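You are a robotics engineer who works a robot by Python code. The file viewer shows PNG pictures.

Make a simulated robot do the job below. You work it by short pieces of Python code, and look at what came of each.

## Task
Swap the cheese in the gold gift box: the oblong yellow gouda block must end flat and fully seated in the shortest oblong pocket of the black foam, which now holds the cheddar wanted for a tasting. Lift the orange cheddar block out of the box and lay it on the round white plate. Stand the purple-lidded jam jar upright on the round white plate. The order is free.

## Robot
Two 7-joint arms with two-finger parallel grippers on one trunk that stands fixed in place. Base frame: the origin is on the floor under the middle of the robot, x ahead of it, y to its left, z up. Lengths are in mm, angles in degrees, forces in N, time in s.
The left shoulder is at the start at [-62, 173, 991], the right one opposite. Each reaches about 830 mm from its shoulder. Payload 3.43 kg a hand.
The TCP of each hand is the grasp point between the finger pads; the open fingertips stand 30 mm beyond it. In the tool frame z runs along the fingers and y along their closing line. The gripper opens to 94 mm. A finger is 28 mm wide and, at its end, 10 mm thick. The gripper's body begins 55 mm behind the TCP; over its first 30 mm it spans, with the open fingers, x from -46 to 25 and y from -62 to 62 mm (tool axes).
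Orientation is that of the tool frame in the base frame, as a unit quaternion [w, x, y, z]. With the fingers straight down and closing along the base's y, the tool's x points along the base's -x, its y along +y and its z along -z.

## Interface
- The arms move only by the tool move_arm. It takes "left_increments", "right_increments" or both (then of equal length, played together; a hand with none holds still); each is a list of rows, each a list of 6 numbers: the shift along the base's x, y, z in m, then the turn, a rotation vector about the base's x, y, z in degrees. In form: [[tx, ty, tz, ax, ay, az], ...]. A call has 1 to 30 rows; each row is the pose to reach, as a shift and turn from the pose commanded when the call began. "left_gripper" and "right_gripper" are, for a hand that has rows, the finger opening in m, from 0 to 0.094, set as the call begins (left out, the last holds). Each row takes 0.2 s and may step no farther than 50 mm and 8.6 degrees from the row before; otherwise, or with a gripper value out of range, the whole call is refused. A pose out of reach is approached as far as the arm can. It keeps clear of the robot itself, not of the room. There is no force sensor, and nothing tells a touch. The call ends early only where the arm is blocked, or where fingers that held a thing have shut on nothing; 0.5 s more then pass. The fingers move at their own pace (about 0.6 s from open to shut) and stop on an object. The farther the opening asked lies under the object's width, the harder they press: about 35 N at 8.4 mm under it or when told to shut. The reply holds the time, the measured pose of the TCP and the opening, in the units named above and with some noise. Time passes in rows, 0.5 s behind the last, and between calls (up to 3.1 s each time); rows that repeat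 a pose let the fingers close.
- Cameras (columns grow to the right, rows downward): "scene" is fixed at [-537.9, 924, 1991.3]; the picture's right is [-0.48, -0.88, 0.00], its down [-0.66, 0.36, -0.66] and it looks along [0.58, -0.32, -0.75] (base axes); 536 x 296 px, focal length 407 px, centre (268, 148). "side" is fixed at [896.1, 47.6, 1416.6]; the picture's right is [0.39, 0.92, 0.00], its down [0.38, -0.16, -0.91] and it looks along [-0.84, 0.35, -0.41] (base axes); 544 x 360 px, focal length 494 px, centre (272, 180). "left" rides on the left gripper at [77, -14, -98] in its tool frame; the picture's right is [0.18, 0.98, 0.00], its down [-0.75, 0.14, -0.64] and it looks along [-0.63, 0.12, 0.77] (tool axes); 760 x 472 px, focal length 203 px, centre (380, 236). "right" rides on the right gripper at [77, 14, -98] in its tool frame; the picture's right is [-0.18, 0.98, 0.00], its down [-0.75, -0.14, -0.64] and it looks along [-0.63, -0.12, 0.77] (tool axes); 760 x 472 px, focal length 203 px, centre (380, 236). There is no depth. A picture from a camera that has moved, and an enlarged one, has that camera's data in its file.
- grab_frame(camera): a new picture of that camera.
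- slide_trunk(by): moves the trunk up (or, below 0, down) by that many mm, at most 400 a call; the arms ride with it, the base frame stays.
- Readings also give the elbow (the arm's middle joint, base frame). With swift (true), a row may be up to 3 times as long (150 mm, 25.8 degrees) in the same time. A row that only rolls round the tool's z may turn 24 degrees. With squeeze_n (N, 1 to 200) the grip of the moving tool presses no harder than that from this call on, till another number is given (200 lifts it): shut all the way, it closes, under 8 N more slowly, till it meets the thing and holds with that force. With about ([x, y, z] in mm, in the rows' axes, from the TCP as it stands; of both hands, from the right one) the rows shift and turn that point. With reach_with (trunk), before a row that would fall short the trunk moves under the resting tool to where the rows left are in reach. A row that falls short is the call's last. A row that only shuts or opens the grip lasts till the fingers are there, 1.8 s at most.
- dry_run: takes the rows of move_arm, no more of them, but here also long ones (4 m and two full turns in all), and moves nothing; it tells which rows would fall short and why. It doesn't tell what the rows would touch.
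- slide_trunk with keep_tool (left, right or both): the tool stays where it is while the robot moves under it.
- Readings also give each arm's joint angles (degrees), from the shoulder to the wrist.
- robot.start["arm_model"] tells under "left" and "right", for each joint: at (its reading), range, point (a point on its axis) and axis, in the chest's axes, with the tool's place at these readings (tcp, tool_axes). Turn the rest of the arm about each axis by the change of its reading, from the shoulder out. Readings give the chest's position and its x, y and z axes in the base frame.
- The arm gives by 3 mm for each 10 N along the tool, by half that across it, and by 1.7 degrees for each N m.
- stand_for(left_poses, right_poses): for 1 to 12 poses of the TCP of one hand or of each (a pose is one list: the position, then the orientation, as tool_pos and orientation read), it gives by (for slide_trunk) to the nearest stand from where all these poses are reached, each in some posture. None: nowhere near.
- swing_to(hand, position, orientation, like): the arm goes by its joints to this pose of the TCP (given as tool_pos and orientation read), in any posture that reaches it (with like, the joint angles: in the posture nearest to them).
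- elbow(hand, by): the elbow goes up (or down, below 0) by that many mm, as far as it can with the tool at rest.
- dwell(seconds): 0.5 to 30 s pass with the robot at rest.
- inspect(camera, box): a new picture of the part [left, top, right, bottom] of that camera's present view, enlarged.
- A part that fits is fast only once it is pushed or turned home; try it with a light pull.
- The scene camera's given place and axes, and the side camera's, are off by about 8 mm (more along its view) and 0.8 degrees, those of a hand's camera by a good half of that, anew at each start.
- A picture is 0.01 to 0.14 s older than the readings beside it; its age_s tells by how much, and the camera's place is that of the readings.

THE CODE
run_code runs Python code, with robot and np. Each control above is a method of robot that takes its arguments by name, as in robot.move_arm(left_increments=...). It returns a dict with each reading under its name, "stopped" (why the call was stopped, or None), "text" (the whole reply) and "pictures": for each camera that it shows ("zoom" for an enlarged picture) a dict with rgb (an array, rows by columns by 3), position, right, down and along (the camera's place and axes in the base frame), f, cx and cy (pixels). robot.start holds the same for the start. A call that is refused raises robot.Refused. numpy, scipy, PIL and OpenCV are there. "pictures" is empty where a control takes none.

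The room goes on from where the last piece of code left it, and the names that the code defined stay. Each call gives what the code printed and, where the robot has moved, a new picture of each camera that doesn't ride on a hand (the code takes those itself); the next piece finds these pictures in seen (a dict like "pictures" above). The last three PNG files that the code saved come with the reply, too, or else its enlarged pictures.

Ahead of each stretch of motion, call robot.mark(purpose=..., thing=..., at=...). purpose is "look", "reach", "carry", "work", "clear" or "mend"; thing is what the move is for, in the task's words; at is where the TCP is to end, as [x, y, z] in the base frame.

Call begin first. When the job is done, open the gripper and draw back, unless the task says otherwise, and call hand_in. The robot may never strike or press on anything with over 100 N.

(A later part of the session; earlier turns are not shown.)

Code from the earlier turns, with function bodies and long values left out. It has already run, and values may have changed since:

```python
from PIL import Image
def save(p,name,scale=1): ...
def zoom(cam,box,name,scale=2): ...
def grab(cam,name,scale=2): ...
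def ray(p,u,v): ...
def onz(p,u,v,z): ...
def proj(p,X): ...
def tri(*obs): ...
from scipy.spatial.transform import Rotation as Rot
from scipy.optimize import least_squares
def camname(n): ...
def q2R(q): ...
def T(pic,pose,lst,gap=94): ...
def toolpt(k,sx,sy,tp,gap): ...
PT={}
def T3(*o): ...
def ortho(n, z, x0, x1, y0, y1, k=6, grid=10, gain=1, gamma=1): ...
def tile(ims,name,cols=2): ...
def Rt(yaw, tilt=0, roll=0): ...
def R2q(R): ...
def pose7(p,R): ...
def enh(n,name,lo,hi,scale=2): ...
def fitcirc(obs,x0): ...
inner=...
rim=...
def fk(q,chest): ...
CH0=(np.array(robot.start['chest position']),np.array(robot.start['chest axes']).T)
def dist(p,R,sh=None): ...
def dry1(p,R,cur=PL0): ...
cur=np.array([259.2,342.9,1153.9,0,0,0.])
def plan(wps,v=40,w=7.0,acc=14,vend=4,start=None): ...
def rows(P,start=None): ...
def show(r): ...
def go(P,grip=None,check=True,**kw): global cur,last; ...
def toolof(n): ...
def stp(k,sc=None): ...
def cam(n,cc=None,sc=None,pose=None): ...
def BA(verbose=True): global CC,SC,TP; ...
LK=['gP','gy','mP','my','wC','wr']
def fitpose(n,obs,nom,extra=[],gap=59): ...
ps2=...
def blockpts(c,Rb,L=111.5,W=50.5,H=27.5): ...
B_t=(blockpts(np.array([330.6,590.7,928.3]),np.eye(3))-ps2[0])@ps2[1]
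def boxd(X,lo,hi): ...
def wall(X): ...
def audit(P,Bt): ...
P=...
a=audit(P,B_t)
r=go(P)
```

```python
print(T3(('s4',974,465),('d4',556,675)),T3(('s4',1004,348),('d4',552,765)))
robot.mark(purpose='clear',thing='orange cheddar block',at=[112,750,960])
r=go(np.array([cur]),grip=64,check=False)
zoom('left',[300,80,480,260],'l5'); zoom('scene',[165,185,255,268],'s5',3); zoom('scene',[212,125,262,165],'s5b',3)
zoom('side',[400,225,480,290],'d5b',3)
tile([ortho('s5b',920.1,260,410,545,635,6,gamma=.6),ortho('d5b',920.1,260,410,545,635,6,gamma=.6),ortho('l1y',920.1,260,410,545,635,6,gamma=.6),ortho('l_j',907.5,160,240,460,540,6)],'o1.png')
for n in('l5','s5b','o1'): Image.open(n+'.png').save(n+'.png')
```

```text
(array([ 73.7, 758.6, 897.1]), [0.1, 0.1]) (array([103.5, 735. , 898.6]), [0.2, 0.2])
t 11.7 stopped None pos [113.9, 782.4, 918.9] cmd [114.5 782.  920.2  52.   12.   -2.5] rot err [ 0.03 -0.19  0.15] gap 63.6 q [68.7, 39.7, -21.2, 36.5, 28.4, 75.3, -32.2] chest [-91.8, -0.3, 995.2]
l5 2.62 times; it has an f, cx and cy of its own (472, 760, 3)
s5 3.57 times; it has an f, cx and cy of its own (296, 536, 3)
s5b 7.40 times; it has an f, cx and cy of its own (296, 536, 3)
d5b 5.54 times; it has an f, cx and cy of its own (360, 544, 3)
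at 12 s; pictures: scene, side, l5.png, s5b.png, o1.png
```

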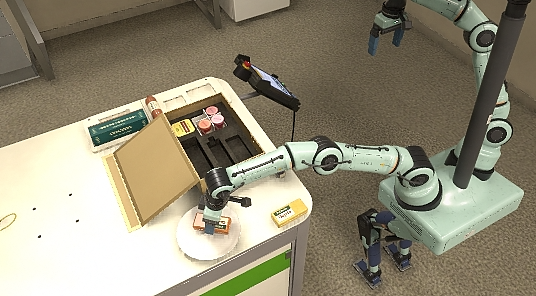

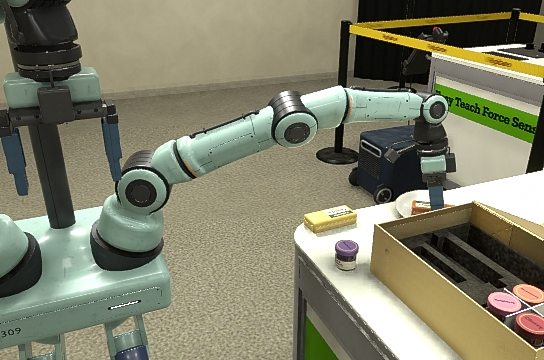

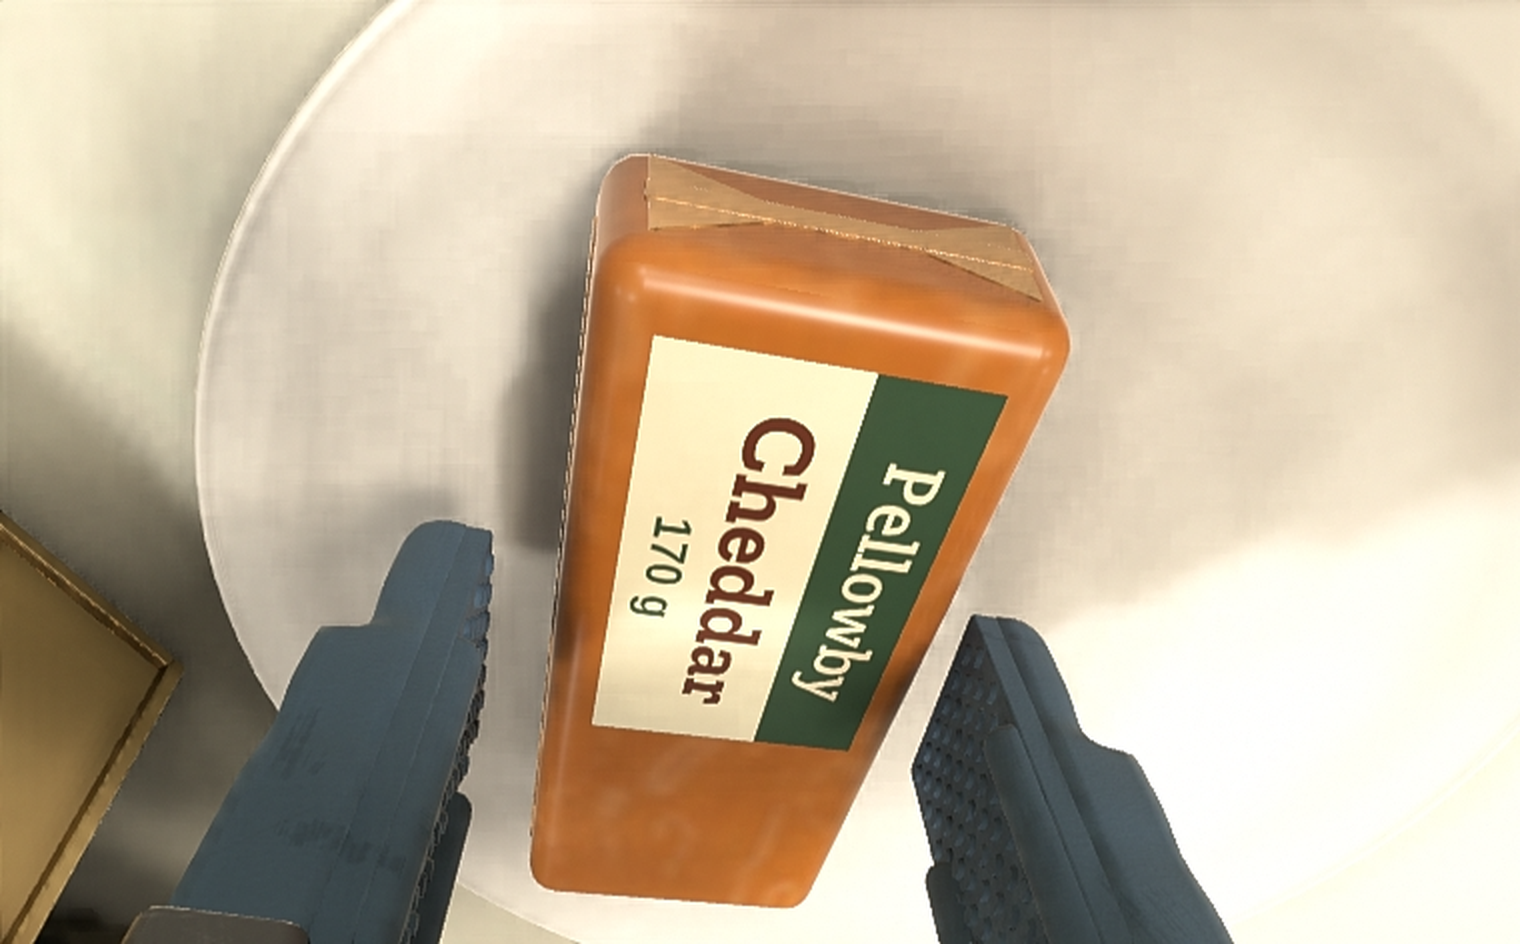

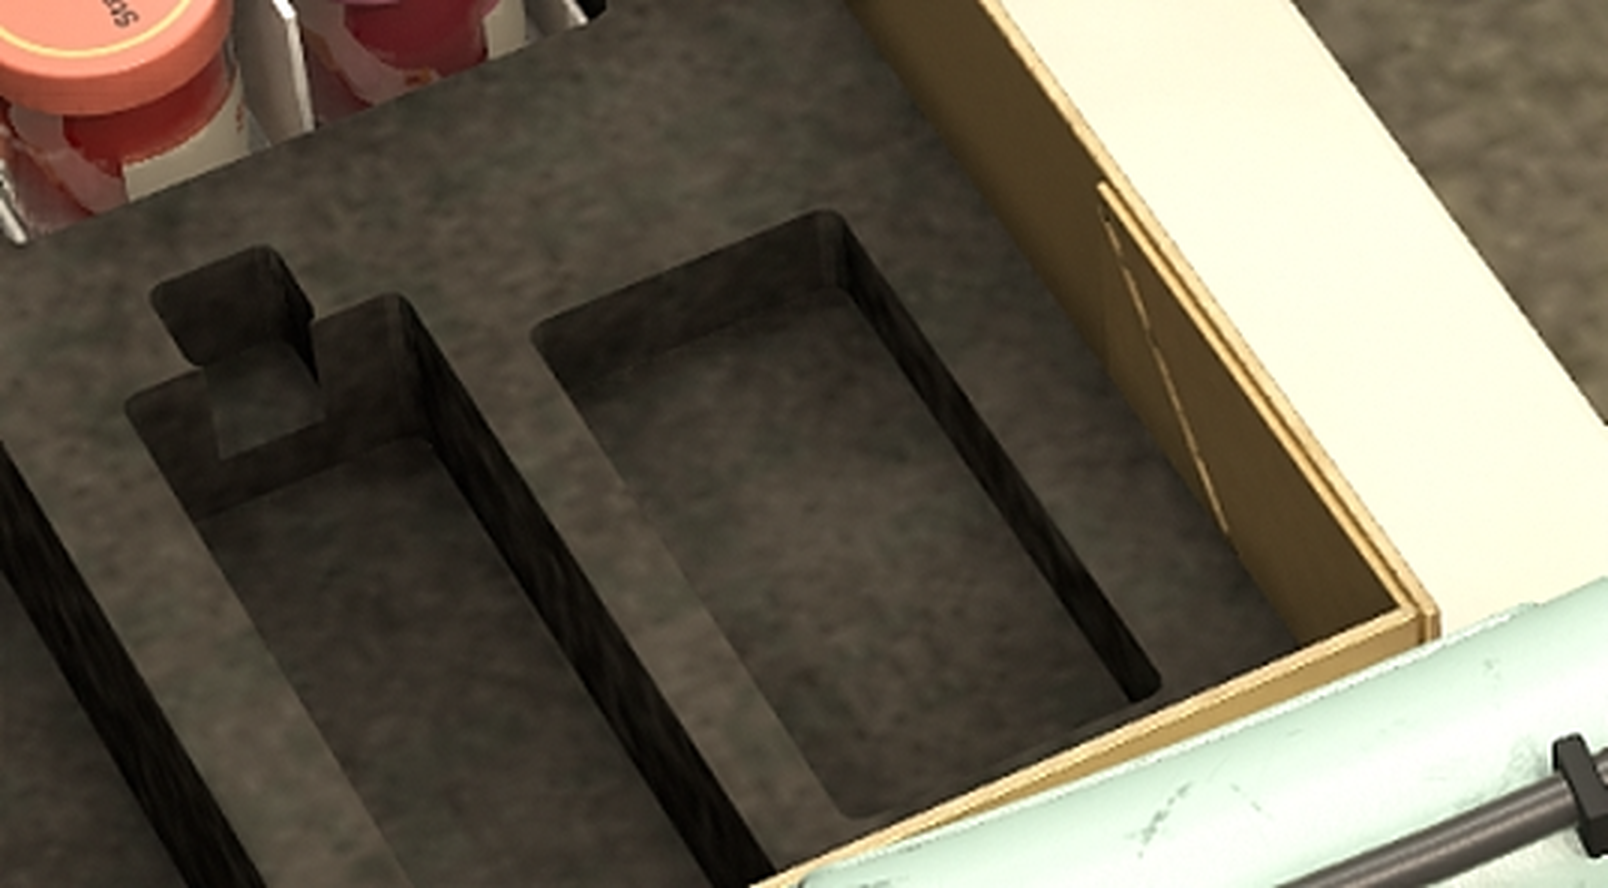

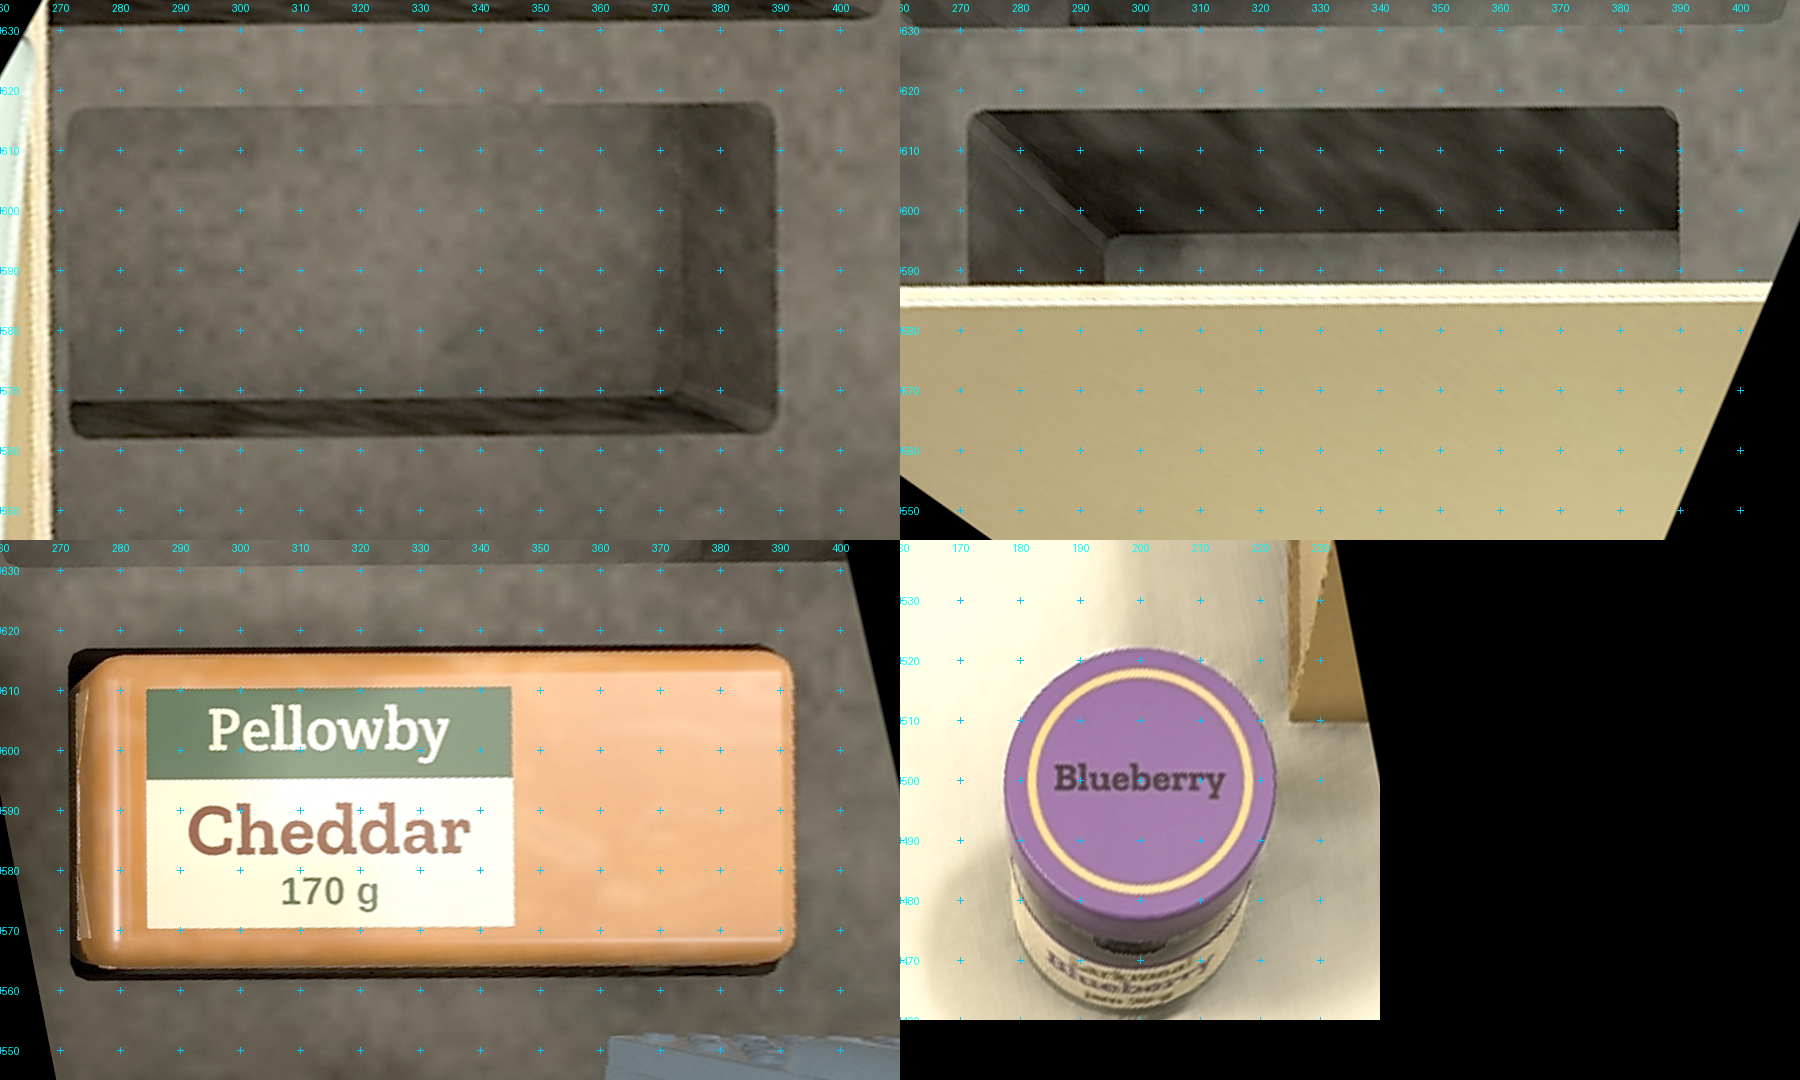

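```python
zoom('side',[385,150,485,230],'d5',3)
cB=np.array([330.6,589.65,928.3]); RB=Rot.from_euler('z',0.35,degrees=True).as_matrix()
LAB=np.array([(PT['ch_'+k]-cB)@RB for k in LK]); LAB[:,2]=0; print(LAB.round(1))
def fitblock(obs,c0,yaw0):
    def res(x):
        R=Rot.from_euler('ZYX',x[3:],degrees=True).as_matrix()
        return np.concatenate([proj(c,x[:3]+R@LAB[i])-uv for c,i,uv in obs])
    s=least_squares(res,list(c0)+[yaw0,0,0]); print('block',s.x.round(2),'rms',np.sqrt((s.fun**2).mean()).round(2)); return s.x
c5=cam('l5',pose=(np.array([114,782.3,920.]),Rt(*cur[3:])))
xb=fitblock([(c5,i,np.array(uv)) for i,uv in enumerate([(1008,396),(849,750),(879,373),(753,741),(654,335),(592,724)])],[118,786,897],52)
CHP=blockpts(xb[:3],Rot.from_euler('ZYX',xb[3:],degrees=True).as_matrix())
tile([ortho('s5',896,-10,220,690,920,3.5,20),ortho('s5',881,-10,220,690,920,3.5,20)],'o1.png')
def handpts(gap):
    o=[]
    def bx(x0,x1,y0,y1,z0,z1,st=3.5):
        g=np.stack(np.meshgrid(*[np.linspace(a,b,max(2,int((b-a)/st)+1)) for a,b in((x0,x1),(y0,y1),(z0,z1))]),-1).reshape(-1,3); o.append(g)
    h=gap/2
    bx(-14,14,h,h+11.5,7,30);bx(-14,14,-h-11.5,-h,7,30);bx(-14,14,h,h+17,-55,7);bx(-14,14,-h-17,-h,-55,7)
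    bx(-25,25,-50,50,-110,-55,6);bx(-46,-25,-20,20,-105,-55,6);bx(62,100,-32,4,-125,-88,6);bx(-40,40,-40,40,-240,-110,10)
    return np.vstack(o)
from scipy.spatial import cKDTree
kt=cKDTree(CHP)
PC=np.array([103.4,803.6])
def jartcp(jc,ztop,yaw,tilt,depth):
    # the jar's axis crosses the fingertip edge 'depth' under the lid's top, a little inward of the edge's middle
    R=Rt(yaw,tilt); return np.array([jc[0],jc[1],ztop-depth])-R@np.array([4,0,30.])
for ang in (142,155):
  jc=PC+33*np.array([np.cos(np.radians(ang)),np.sin(np.radians(ang))]); print('jar at',jc.round(1),'gap to cheddar',(np.linalg.norm(CHP[:,:2]-jc,axis=1).min()-22.5).round(1))
  for yaw in (95,105,115):
    for tilt in (25,30):
      o=[]
      for depth in (12,15,20):
        t=jartcp(jc,915.4,yaw,tilt,depth); R=Rt(yaw,tilt); o.append((depth,round(kt.query(t+handpts(55)@R.T)[0].min(),1),round(dist(t,R))))
      print(yaw,tilt,o)
for yaw in (40,55,70,90,110,130):
    t=jartcp([199.6,499.5],908.3,yaw,28,15);R=Rt(yaw,28);print('pick',yaw,t.round(1),round(wall(t+handpts(60)@R.T),1),round(dist(t,R)),dry1(t,R,(cur[:3],Rt(*cur[3:]))))
```

```text
d5 4.50 times; it has an f, cx and cy of its own (360, 544, 3)
[[-48.8  18.8   0. ]
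 [  8.8  18.8   0. ]
 [-48.9   4.5   0. ]
 [  8.9   4.5   0. ]
 [-48.9 -19.    0. ]
 [  9.2 -18.9   0. ]]
block [116.85 788.37 896.66  51.07   0.28  -6.23] rms 0.43
jar at [ 77.4 823.9] gap to cheddar 5.5
95 25 [(12, np.float64(5.1), 589), (15, np.float64(2.6), 588), (20, np.float64(0.8), 587)]
95 30 [(12, np.float64(4.3), 570), (15, np.float64(1.9), 570), (20, np.float64(0.8), 569)]
105 25 [(12, np.float64(5.4), 596), (15, np.float64(2.5), 595), (20, np.float64(1.2), 594)]
105 30 [(12, np.float64(4.7), 579), (15, np.float64(1.8), 578), (20, np.float64(1.4), 577)]
115 25 [(12, np.float64(6.2), 606), (15, np.float64(3.9), 605), (20, np.float64(2.7), 604)]
115 30 [(12, np.float64(5.7), 591), (15, np.float64(3.7), 590), (20, np.float64(2.6), 589)]
jar at [ 73.5 817.5] gap to cheddar 4.5
95 25 [(12, np.float64(4.8), 582), (15, np.float64(2.1), 581), (20, np.float64(1.9), 580)]
95 30 [(12, np.float64(4.1), 563), (15, np.float64(1.6), 562), (20, np.float64(1.9), 561)]
105 25 [(12, np.float64(5.5), 589), (15, np.float64(2.6), 588), (20, np.float64(1.1), 587)]
105 30 [(12, np.float64(4.8), 572), (15, np.float64(2.2), 571), (20, np.float64(0.7), 570)]
115 25 [(12, np.float64(5.8), 599), (15, np.float64(3.1), 598), (20, np.float64(1.0), 597)]
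115 30 [(12, np.float64(5.2), 584), (15, np.float64(2.9), 583), (20, np.float64(0.6), 582)]
pick 40 [191.5 492.7 921.7] 36.6 334 every row is in reach
pick 55 [193.5 490.9 921.7] 39.7 331 every row is in reach
pick 70 [196.  489.6 921.7] 30.8 338 every row is in reach
pick 90 [199.6 488.9 921.7] 19.6 360 every row is in reach
pick 110 [203.2 489.6 921.7] 6.4 391 every row is in reach
pick 130 [206.4 491.4 921.7] 1.4 426 every row is in reach
at 12 s; pictures: scene, side, d5.png, o1.png
```

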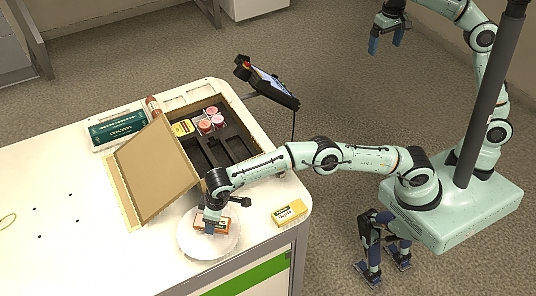

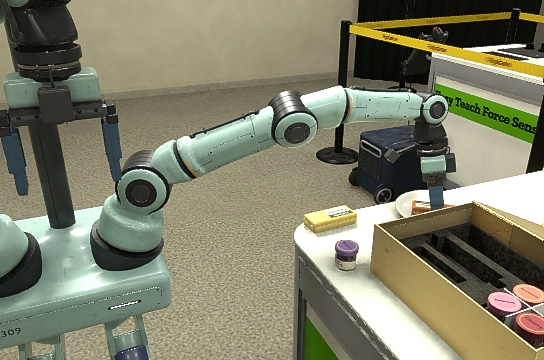

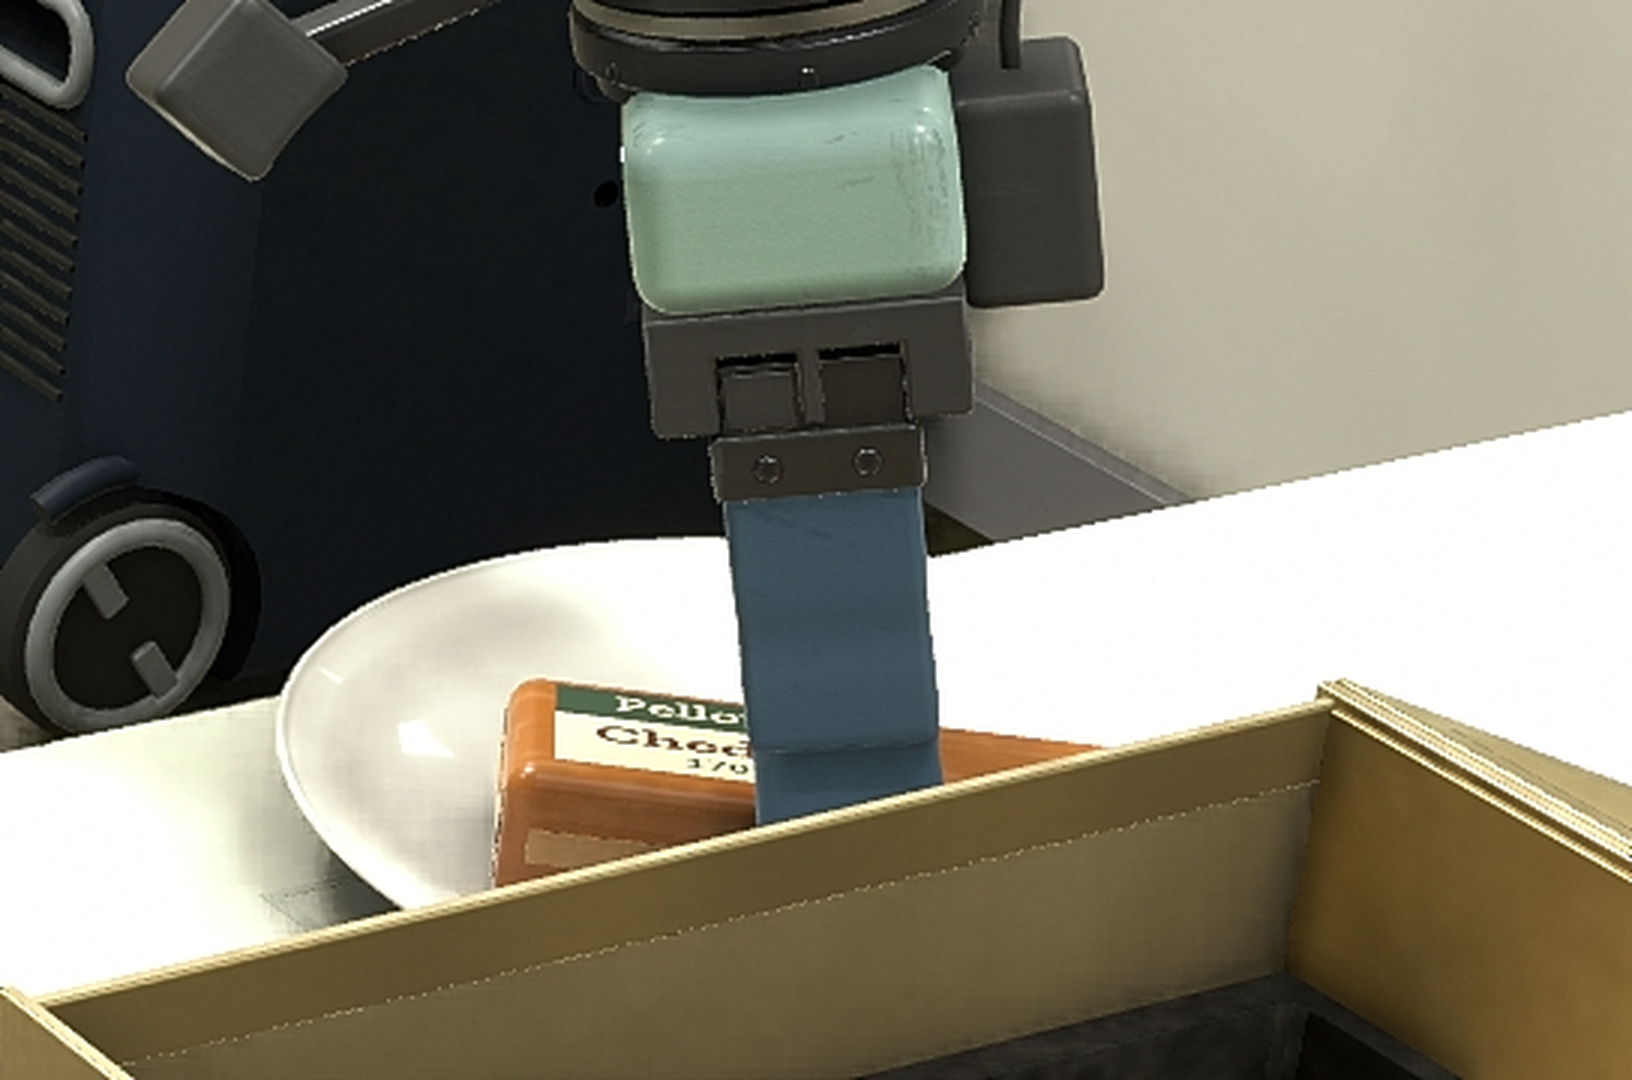

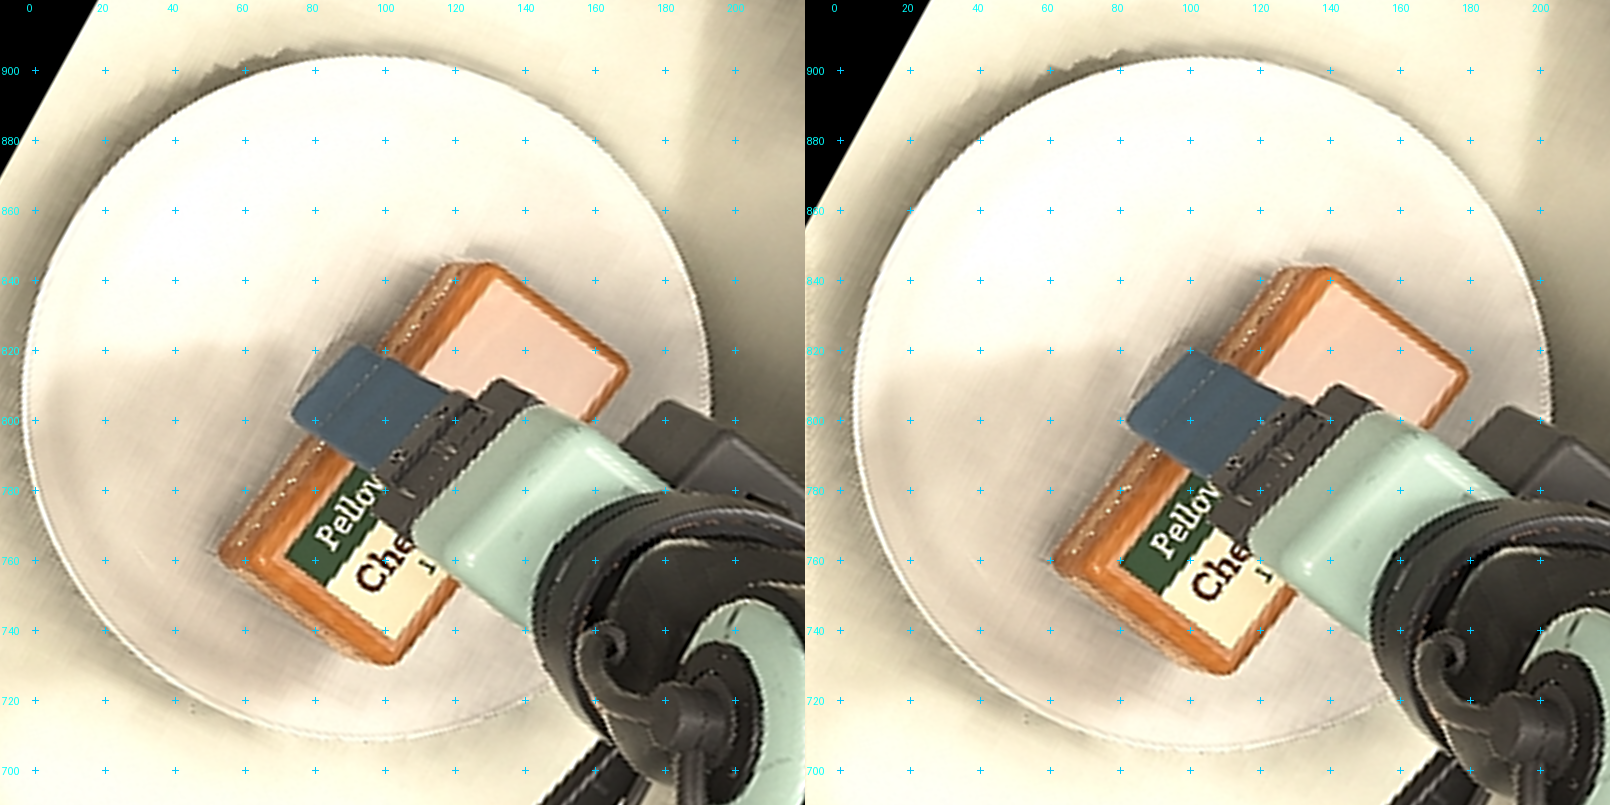

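```python
JT=26; JD=13.5
tj=jartcp([199.6,499.5],908.3,68,JT,JD); print(tj)
P=plan([[109,772,945,52,13,-2],[118,700,978,55,17,0],[165,540,978,64,24],[tj[0]-3,tj[1]+2,952,68,JT],[tj[0],tj[1],tj[2]-1,68,JT]],v=40,acc=12,vend=2)
H=handpts(64); a=audit(P,H); assert a[:,0].min()>15 and a[:,1].max()<618
print([round(kt.query(p[:3]+H@Rt(*p[3:]).T)[0].min(),1) for p in P[:6]])
robot.mark(purpose='reach',thing='purple-lidded jam jar',at=[float(x) for x in tj])
r=go(P)
zoom('left',[300,110,470,260],'l6'); zoom('side',[300,195,400,280],'d6',3)
print(toolof('l6')[0],fk(r['left_joint angles'],CH0)[0], proj(cam('l6',pose=(tj,Rt(68,JT))),PT['jar']))
```

```text
[196.02027504 490.63986982 923.51730598]
[112.5 780.2 927.3  52.   12.2  -2.4] wall 67 reach 611
[109.  772.6 944.3  52.   13.   -2. ] wall 70 reach 604
[110.9 749.1 963.1  52.7  14.5  -1.1] wall 70 reach 581
[115.8 713.5 976.6  54.4  16.3  -0.1] wall 65 reach 546
[122.7 675.3 978.   56.2  18.2   0. ] wall 58 reach 507
[131.8 637.4 978.   58.1  19.9   0. ] wall 48 reach 470
[142.7 600.1 978.   60.2  21.5   0. ] wall 37 reach 437
[155.6 563.3 978.   62.4  23.    0. ] wall 23 reach 407
[169.3 530.9 977.   64.7  24.4   0. ] wall 10 reach 384
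[182.9 507.  967.7  66.8  25.4   0. ] wall 9 reach 367
[192.7 492.9 953.2  68.   26.    0. ] wall 22 reach 356
[195.3 491.1 936.9  68.   26.    0. ] wall 31 reach 350
[196.  490.7 926.6  68.   26.    0. ] wall 32 reach 346
[196.  490.6 922.5  68.   26.    0. ] wall 32 reach 345
Traceback (most recent call last):
  File "code20", line 5, in <module>
    H=handpts(64); a=audit(P,H); assert a[:,0].min()>15 and a[:,1].max()<618
                                        ^^^^^^^^^^^^^^^^^^^^^^^^^^^^^^^^^^^^
AssertionError
at 12 s; pictures: none, as the robot has not moved
```

```python
P=plan([[109,772,945,52,13,-2],[114,700,978,55,17,0],[150,535,978,64,24],[tj[0]-6,tj[1]-1,952,68,JT],[tj[0],tj[1],tj[2]-1,68,JT]],v=40,acc=12,vend=2)
a=audit(P,H); assert a[:,0].min()>15 and a[:,1].max()<618
JP=np.array([[199.6+rr*np.cos(t),499.5+rr*np.sin(t),z] for t in np.linspace(0,6.28,40) for rr,z in[(22.5,zz) for zz in np.linspace(860,908.3,13)]+[(q,908.3) for q in(5,11,17)]]); kj=cKDTree(JP)
dc=[round(kt.query(p[:3]+H@Rt(*p[3:]).T)[0].min(),1) for p in P[:6]]; dj=[round(kj.query(p[:3]+H@Rt(*p[3:]).T)[0].min(),1) for p in P[-7:]]; print(dc,dj); assert min(dc)>2.5 and min(dj)>6
robot.mark(purpose='reach',thing='purple-lidded jam jar',at=[float(x) for x in tj])
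r=go(P)
zoom('left',[300,110,470,260],'l6'); zoom('side',[300,195,400,280],'d6',3); zoom('scene',[165,185,255,268],'s6',3)
print(toolof('l6')[0],fk(r['left_joint angles'],CH0)[0], proj(cam('l6',pose=(tj,Rt(68,JT))),PT['jar']))
```

```text
[112.5 780.1 927.5  52.   12.2  -2.4] wall 67 reach 611
[109.  772.1 944.8  52.   13.   -2. ] wall 70 reach 604
[110.1 747.7 963.9  52.7  14.6  -1. ] wall 71 reach 579
[113.  711.  977.   54.5  16.5  -0.1] wall 68 reach 543
[117.2 671.8 978.   56.3  18.3   0. ] wall 63 reach 502
[123.2 632.8 978.   58.2  20.    0. ] wall 56 reach 463
[131.2 594.1 978.   60.3  21.6   0. ] wall 48 reach 427
[142.  556.2 978.   62.6  23.1   0. ] wall 37 reach 395
[156.7 523.2 976.4  64.9  24.5   0. ] wall 23 reach 371
[174.7 501.3 967.2  66.9  25.5   0. ] wall 21 reach 358
[189.2 489.8 953.4  68.   26.    0. ] wall 28 reach 351
[194.2 489.8 937.2  68.   26.    0. ] wall 33 reach 348
[195.7 490.3 926.7  68.   26.    0. ] wall 33 reach 346
[196.  490.6 922.5  68.   26.    0. ] wall 32 reach 345
[np.float64(4.0), np.float64(17.4), np.float64(34.9), np.float64(47.5), np.float64(56.7), np.float64(76.8)] [np.float64(40.9), np.float64(35.0), np.float64(25.8), np.float64(13.6), np.float64(8.4), np.float64(9.4), np.float64(9.6)]
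t 15.0 stopped None pos [194.7, 490.7, 922.4] cmd [196.  490.6 922.5  68.   26.    0. ] rot err [-0.02  0.03  0.17] gap 63.6 q [58.2, -9.7, 16.5, 126.2, -41.6, 24.1, 58.2] chest [-91.8, -0.4, 995.2]
l6 3.15 times; it has an f, cx and cy of its own (472, 760, 3)
d6 4.24 times; it has an f, cx and cy of its own (360, 544, 3)
s6 3.57 times; it has an f, cx and cy of its own (296, 536, 3)
[194.94362561 489.26309738 923.02103603] [195.95918476 490.45463445 923.12209648] [742.27788154 674.82421632]
at 15 s; pictures: scene, side, l6.png, d6.png, s6.png
```

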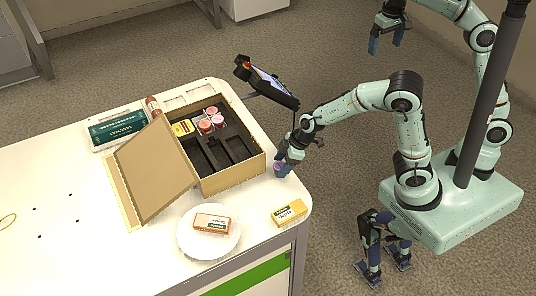

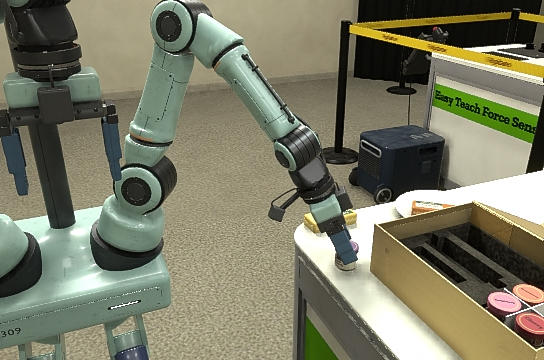

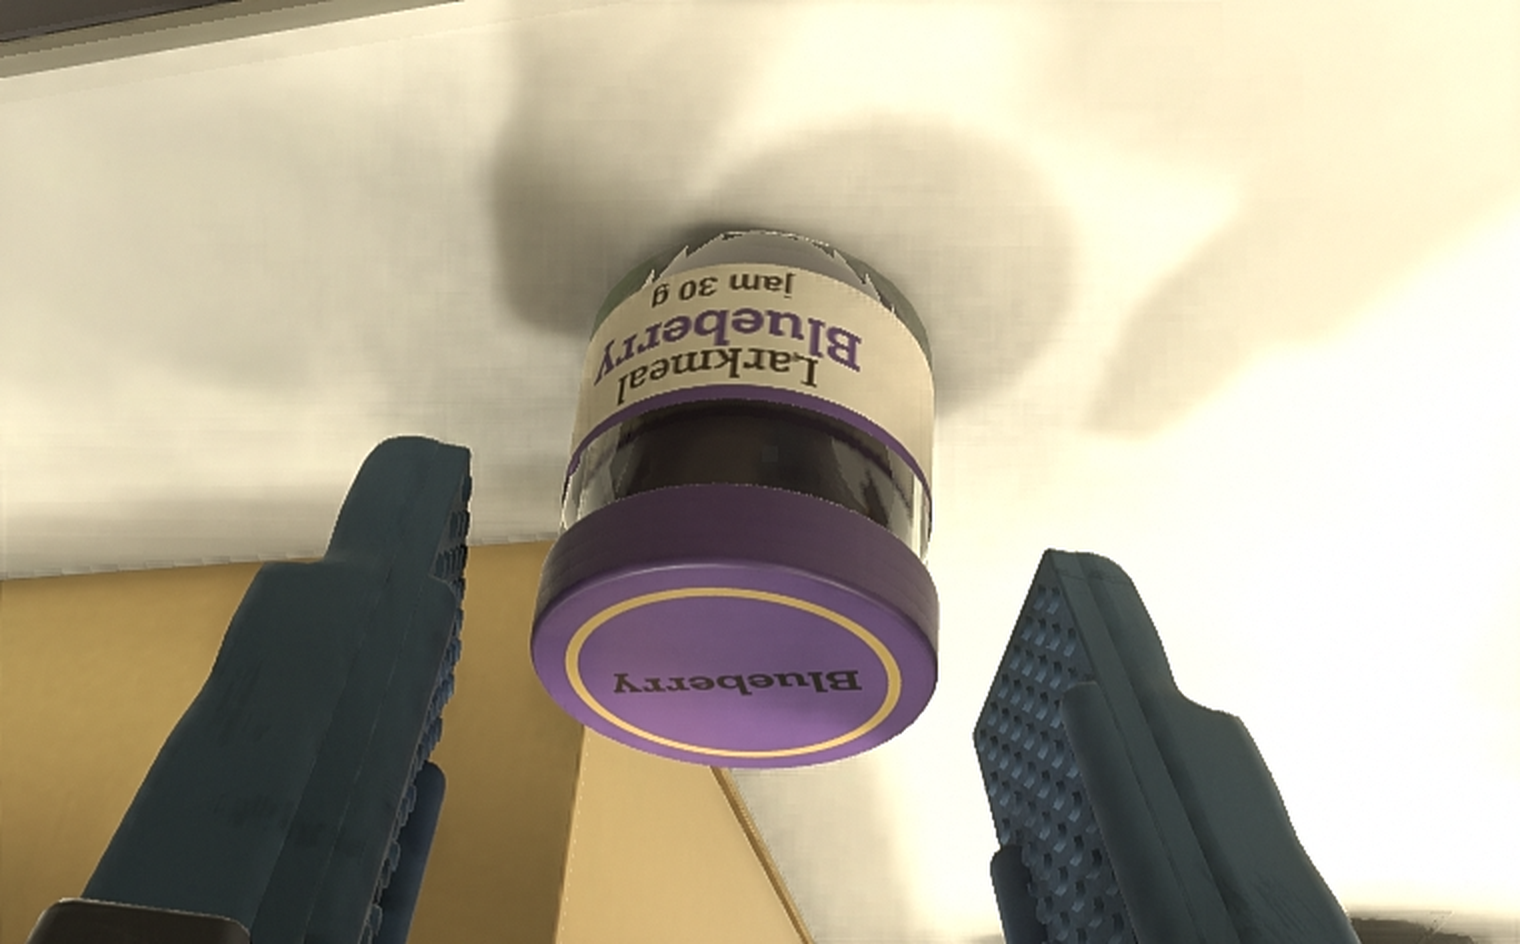

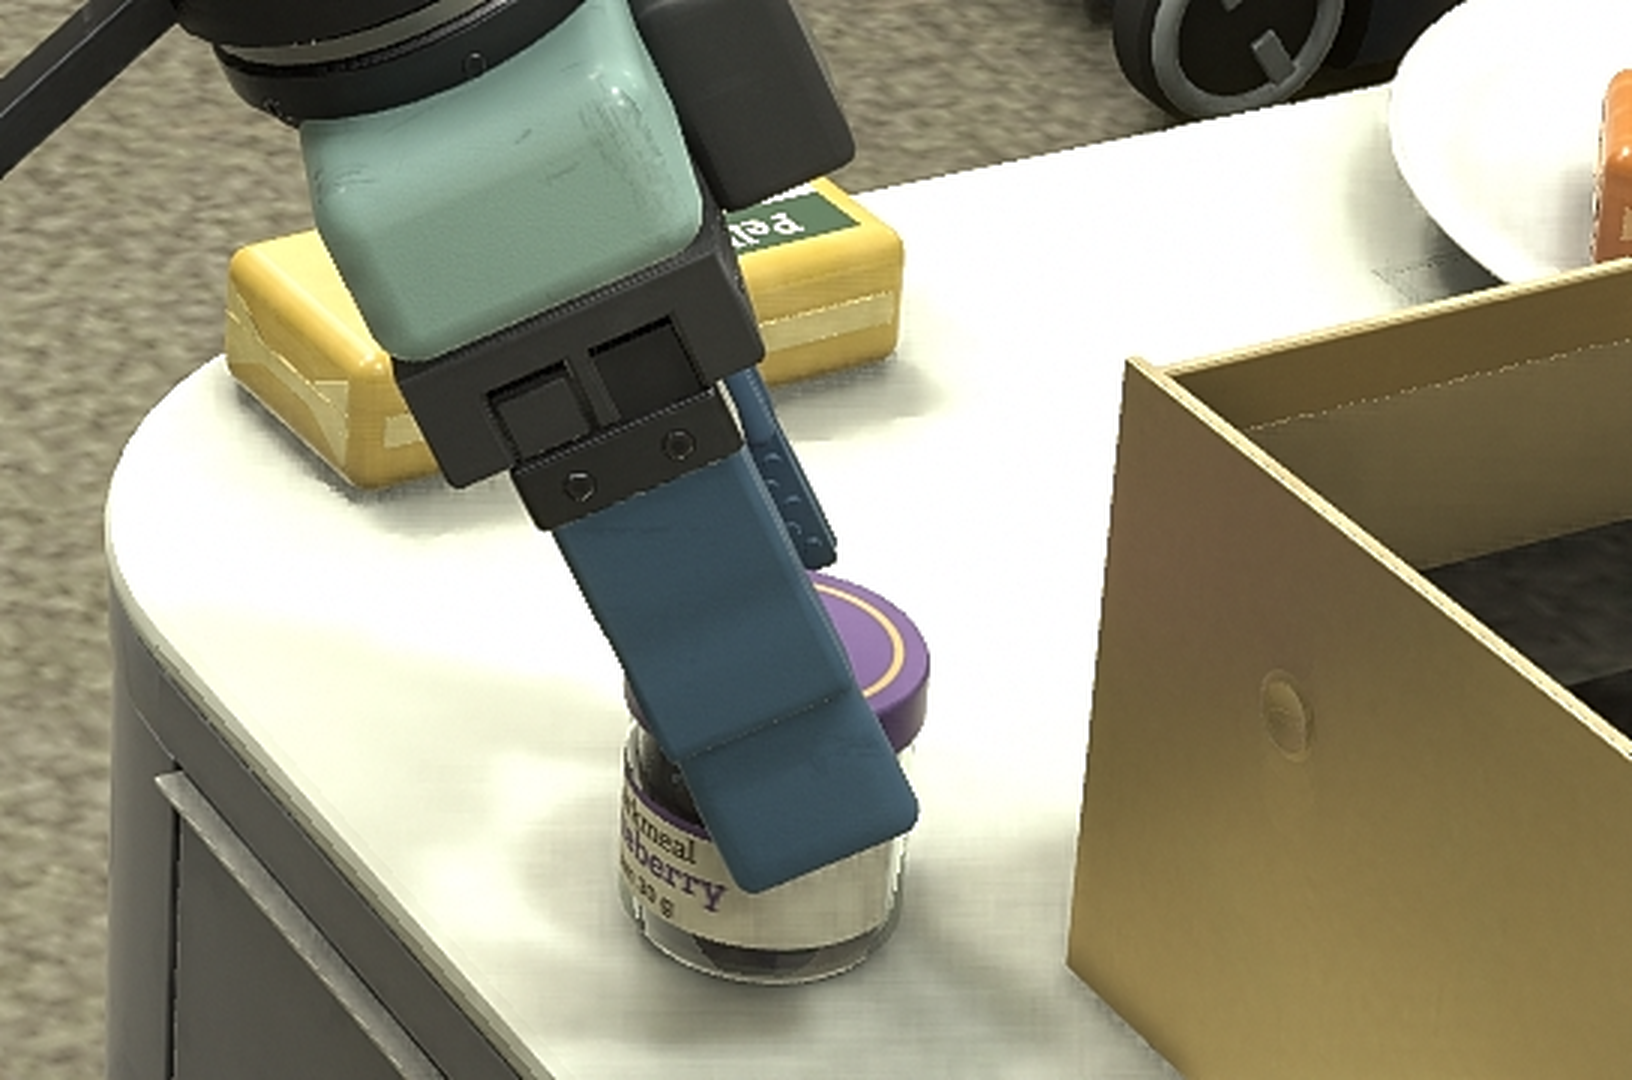

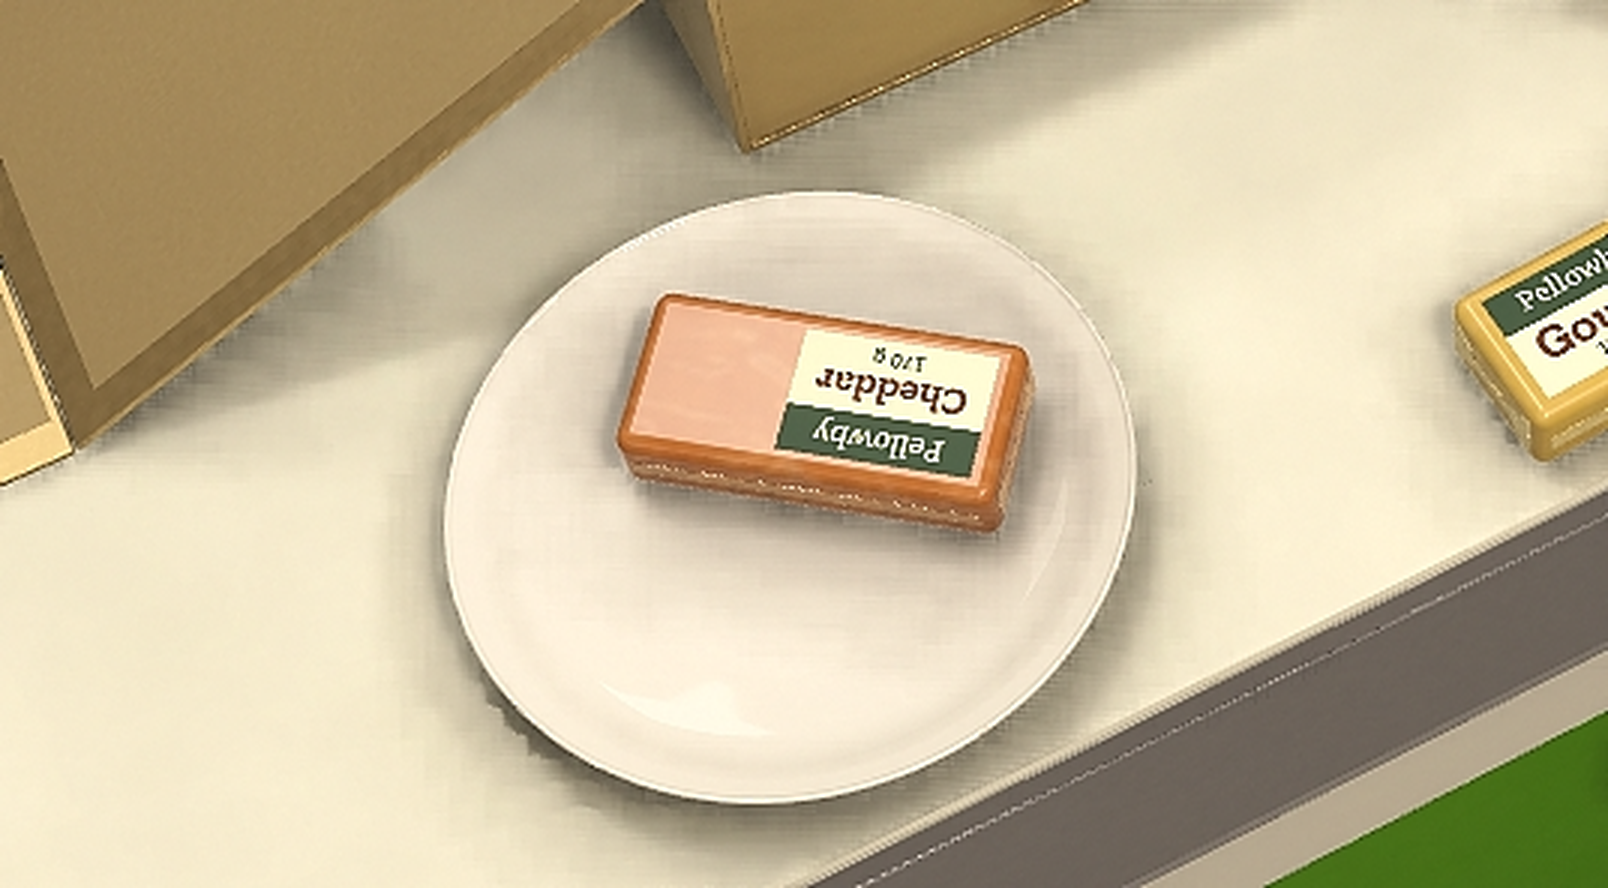

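```python
r=go(np.array([cur]),grip=0,squeeze_n=20,check=False)
assert 40<r['left_finger_gap']<47
zoom('left',[300,110,470,260],'l7')
tjr=np.array([195.6,490.6,922.8]); J_t=(JP-tjr)@Rt(68,JT); top_t=(np.array([199.6,499.5,908.3])-tjr)@Rt(68,JT); top_t[1]=0; print(top_t)
jc=PC+35*np.array([np.cos(np.radians(142)),np.sin(np.radians(142))])
YJ=108
tp=np.array([jc[0],jc[1],866.7+48.3])-Rt(YJ,JT)@top_t; print(jc,tp)
P=plan([[190,492,945,68,JT],[140,560,978,74,JT],[92,740,984,98,JT],[tp[0],tp[1]-2,968,YJ,JT],[tp[0],tp[1],945,YJ,JT],[tp[0],tp[1],tp[2]-0.2,YJ,JT]],v=40,acc=10,vend=2)
HJ=np.vstack([handpts(45),J_t]); a=audit(P,HJ); assert a[:,0].min()>12 and a[:,1].max()<618
dc=[float(round(kt.query(p[:3]+HJ@Rt(*p[3:]).T)[0].min(),1)) for p in P[-10:]]; print(dc); assert min(dc)>3
robot.mark(purpose='carry',thing='purple-lidded jam jar',at=[float(x) for x in tp])
r=go(P)
zoom('left',[300,110,470,260],'l8'); zoom('scene',[165,185,255,268],'s8',3); zoom('side',[385,150,485,230],'d8',3)
print(toolof('l8')[0],fk(r['left_joint angles'],CH0)[0])
```

```text
t 16.6 stopped None pos [194.7, 490.8, 922.3] cmd [196.  490.6 922.5  68.   26.    0. ] rot err [-0.02  0.03  0.17] gap 44.4 q [58.3, -9.7, 16.5, 126.2, -41.6, 24.1, 58.2] chest [-91.8, -0.4, 995.2]
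l7 3.15 times; it has an f, cx and cy of its own (472, 760, 3)
[-2.4071863   0.         17.30679134]
[ 75.81962362 825.14815164] [ 78.83265139 815.87500567 929.5       ]
[194.7 490.8 929.2  68.   26.    0. ] wall 24 reach 346
[190. 492. 945.  68.  26.   0.] wall 25 reach 350
[174.9 505.5 961.   69.   26.    0. ] wall 22 reach 357
[155.  532.9 972.8  71.4  26.    0. ] wall 21 reach 372
[136.9 567.4 978.6  74.8  26.    0. ] wall 39 reach 394
[123.7 604.5 980.8  79.2  26.    0. ] wall 56 reach 420
[113.2 642.5 982.4  84.3  26.    0. ] wall 69 reach 451
[104.3 681.  983.4  89.8  26.    0. ] wall 80 reach 483
[ 96.2 719.5 983.9  95.2  26.    0. ] wall 88 reach 518
[ 89.1 754.6 983.5 100.   26.    0. ] wall 95 reach 550
[ 83.6 784.3 979.9 104.2  26.    0. ] wall 97 reach 577
[ 79.6 808.  973.1 107.4  26.    0. ] wall 91 reach 598
[ 78.8 815.4 956.4 108.   26.    0. ] wall 84 reach 601
[ 78.8 815.9 942.  108.   26.    0. ] wall 81 reach 598
[ 78.8 815.9 933.  108.   26.    0. ] wall 80 reach 596
[ 78.8 815.9 929.3 108.   26.    0. ] wall 79 reach 595
[59.1, 26.5, 21.7, 22.1, 21.1, 16.5, 7.0, 7.4, 7.2, 4.5]
t 20.2 stopped None pos [78.0, 815.1, 927.8] cmd [ 78.8 815.9 929.3 108.   26.    0. ] rot err [ 0.07 -0.04 -0.06] gap 44.4 q [67.4, 33.1, -11.0, 48.9, -5.9, 55.0, 37.1] chest [-91.8, -0.3, 994.9]
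l8 3.15 times; it has an f, cx and cy of its own (472, 760, 3)
s8 3.57 times; it has an f, cx and cy of its own (296, 536, 3)
d8 4.50 times; it has an f, cx and cy of its own (360, 544, 3)
[ 79.08142834 813.57117221 930.39747722] [ 78.67997479 815.00852977 930.46503396]
at 20 s; pictures: scene, side, l8.png, s8.png, d8.png
```

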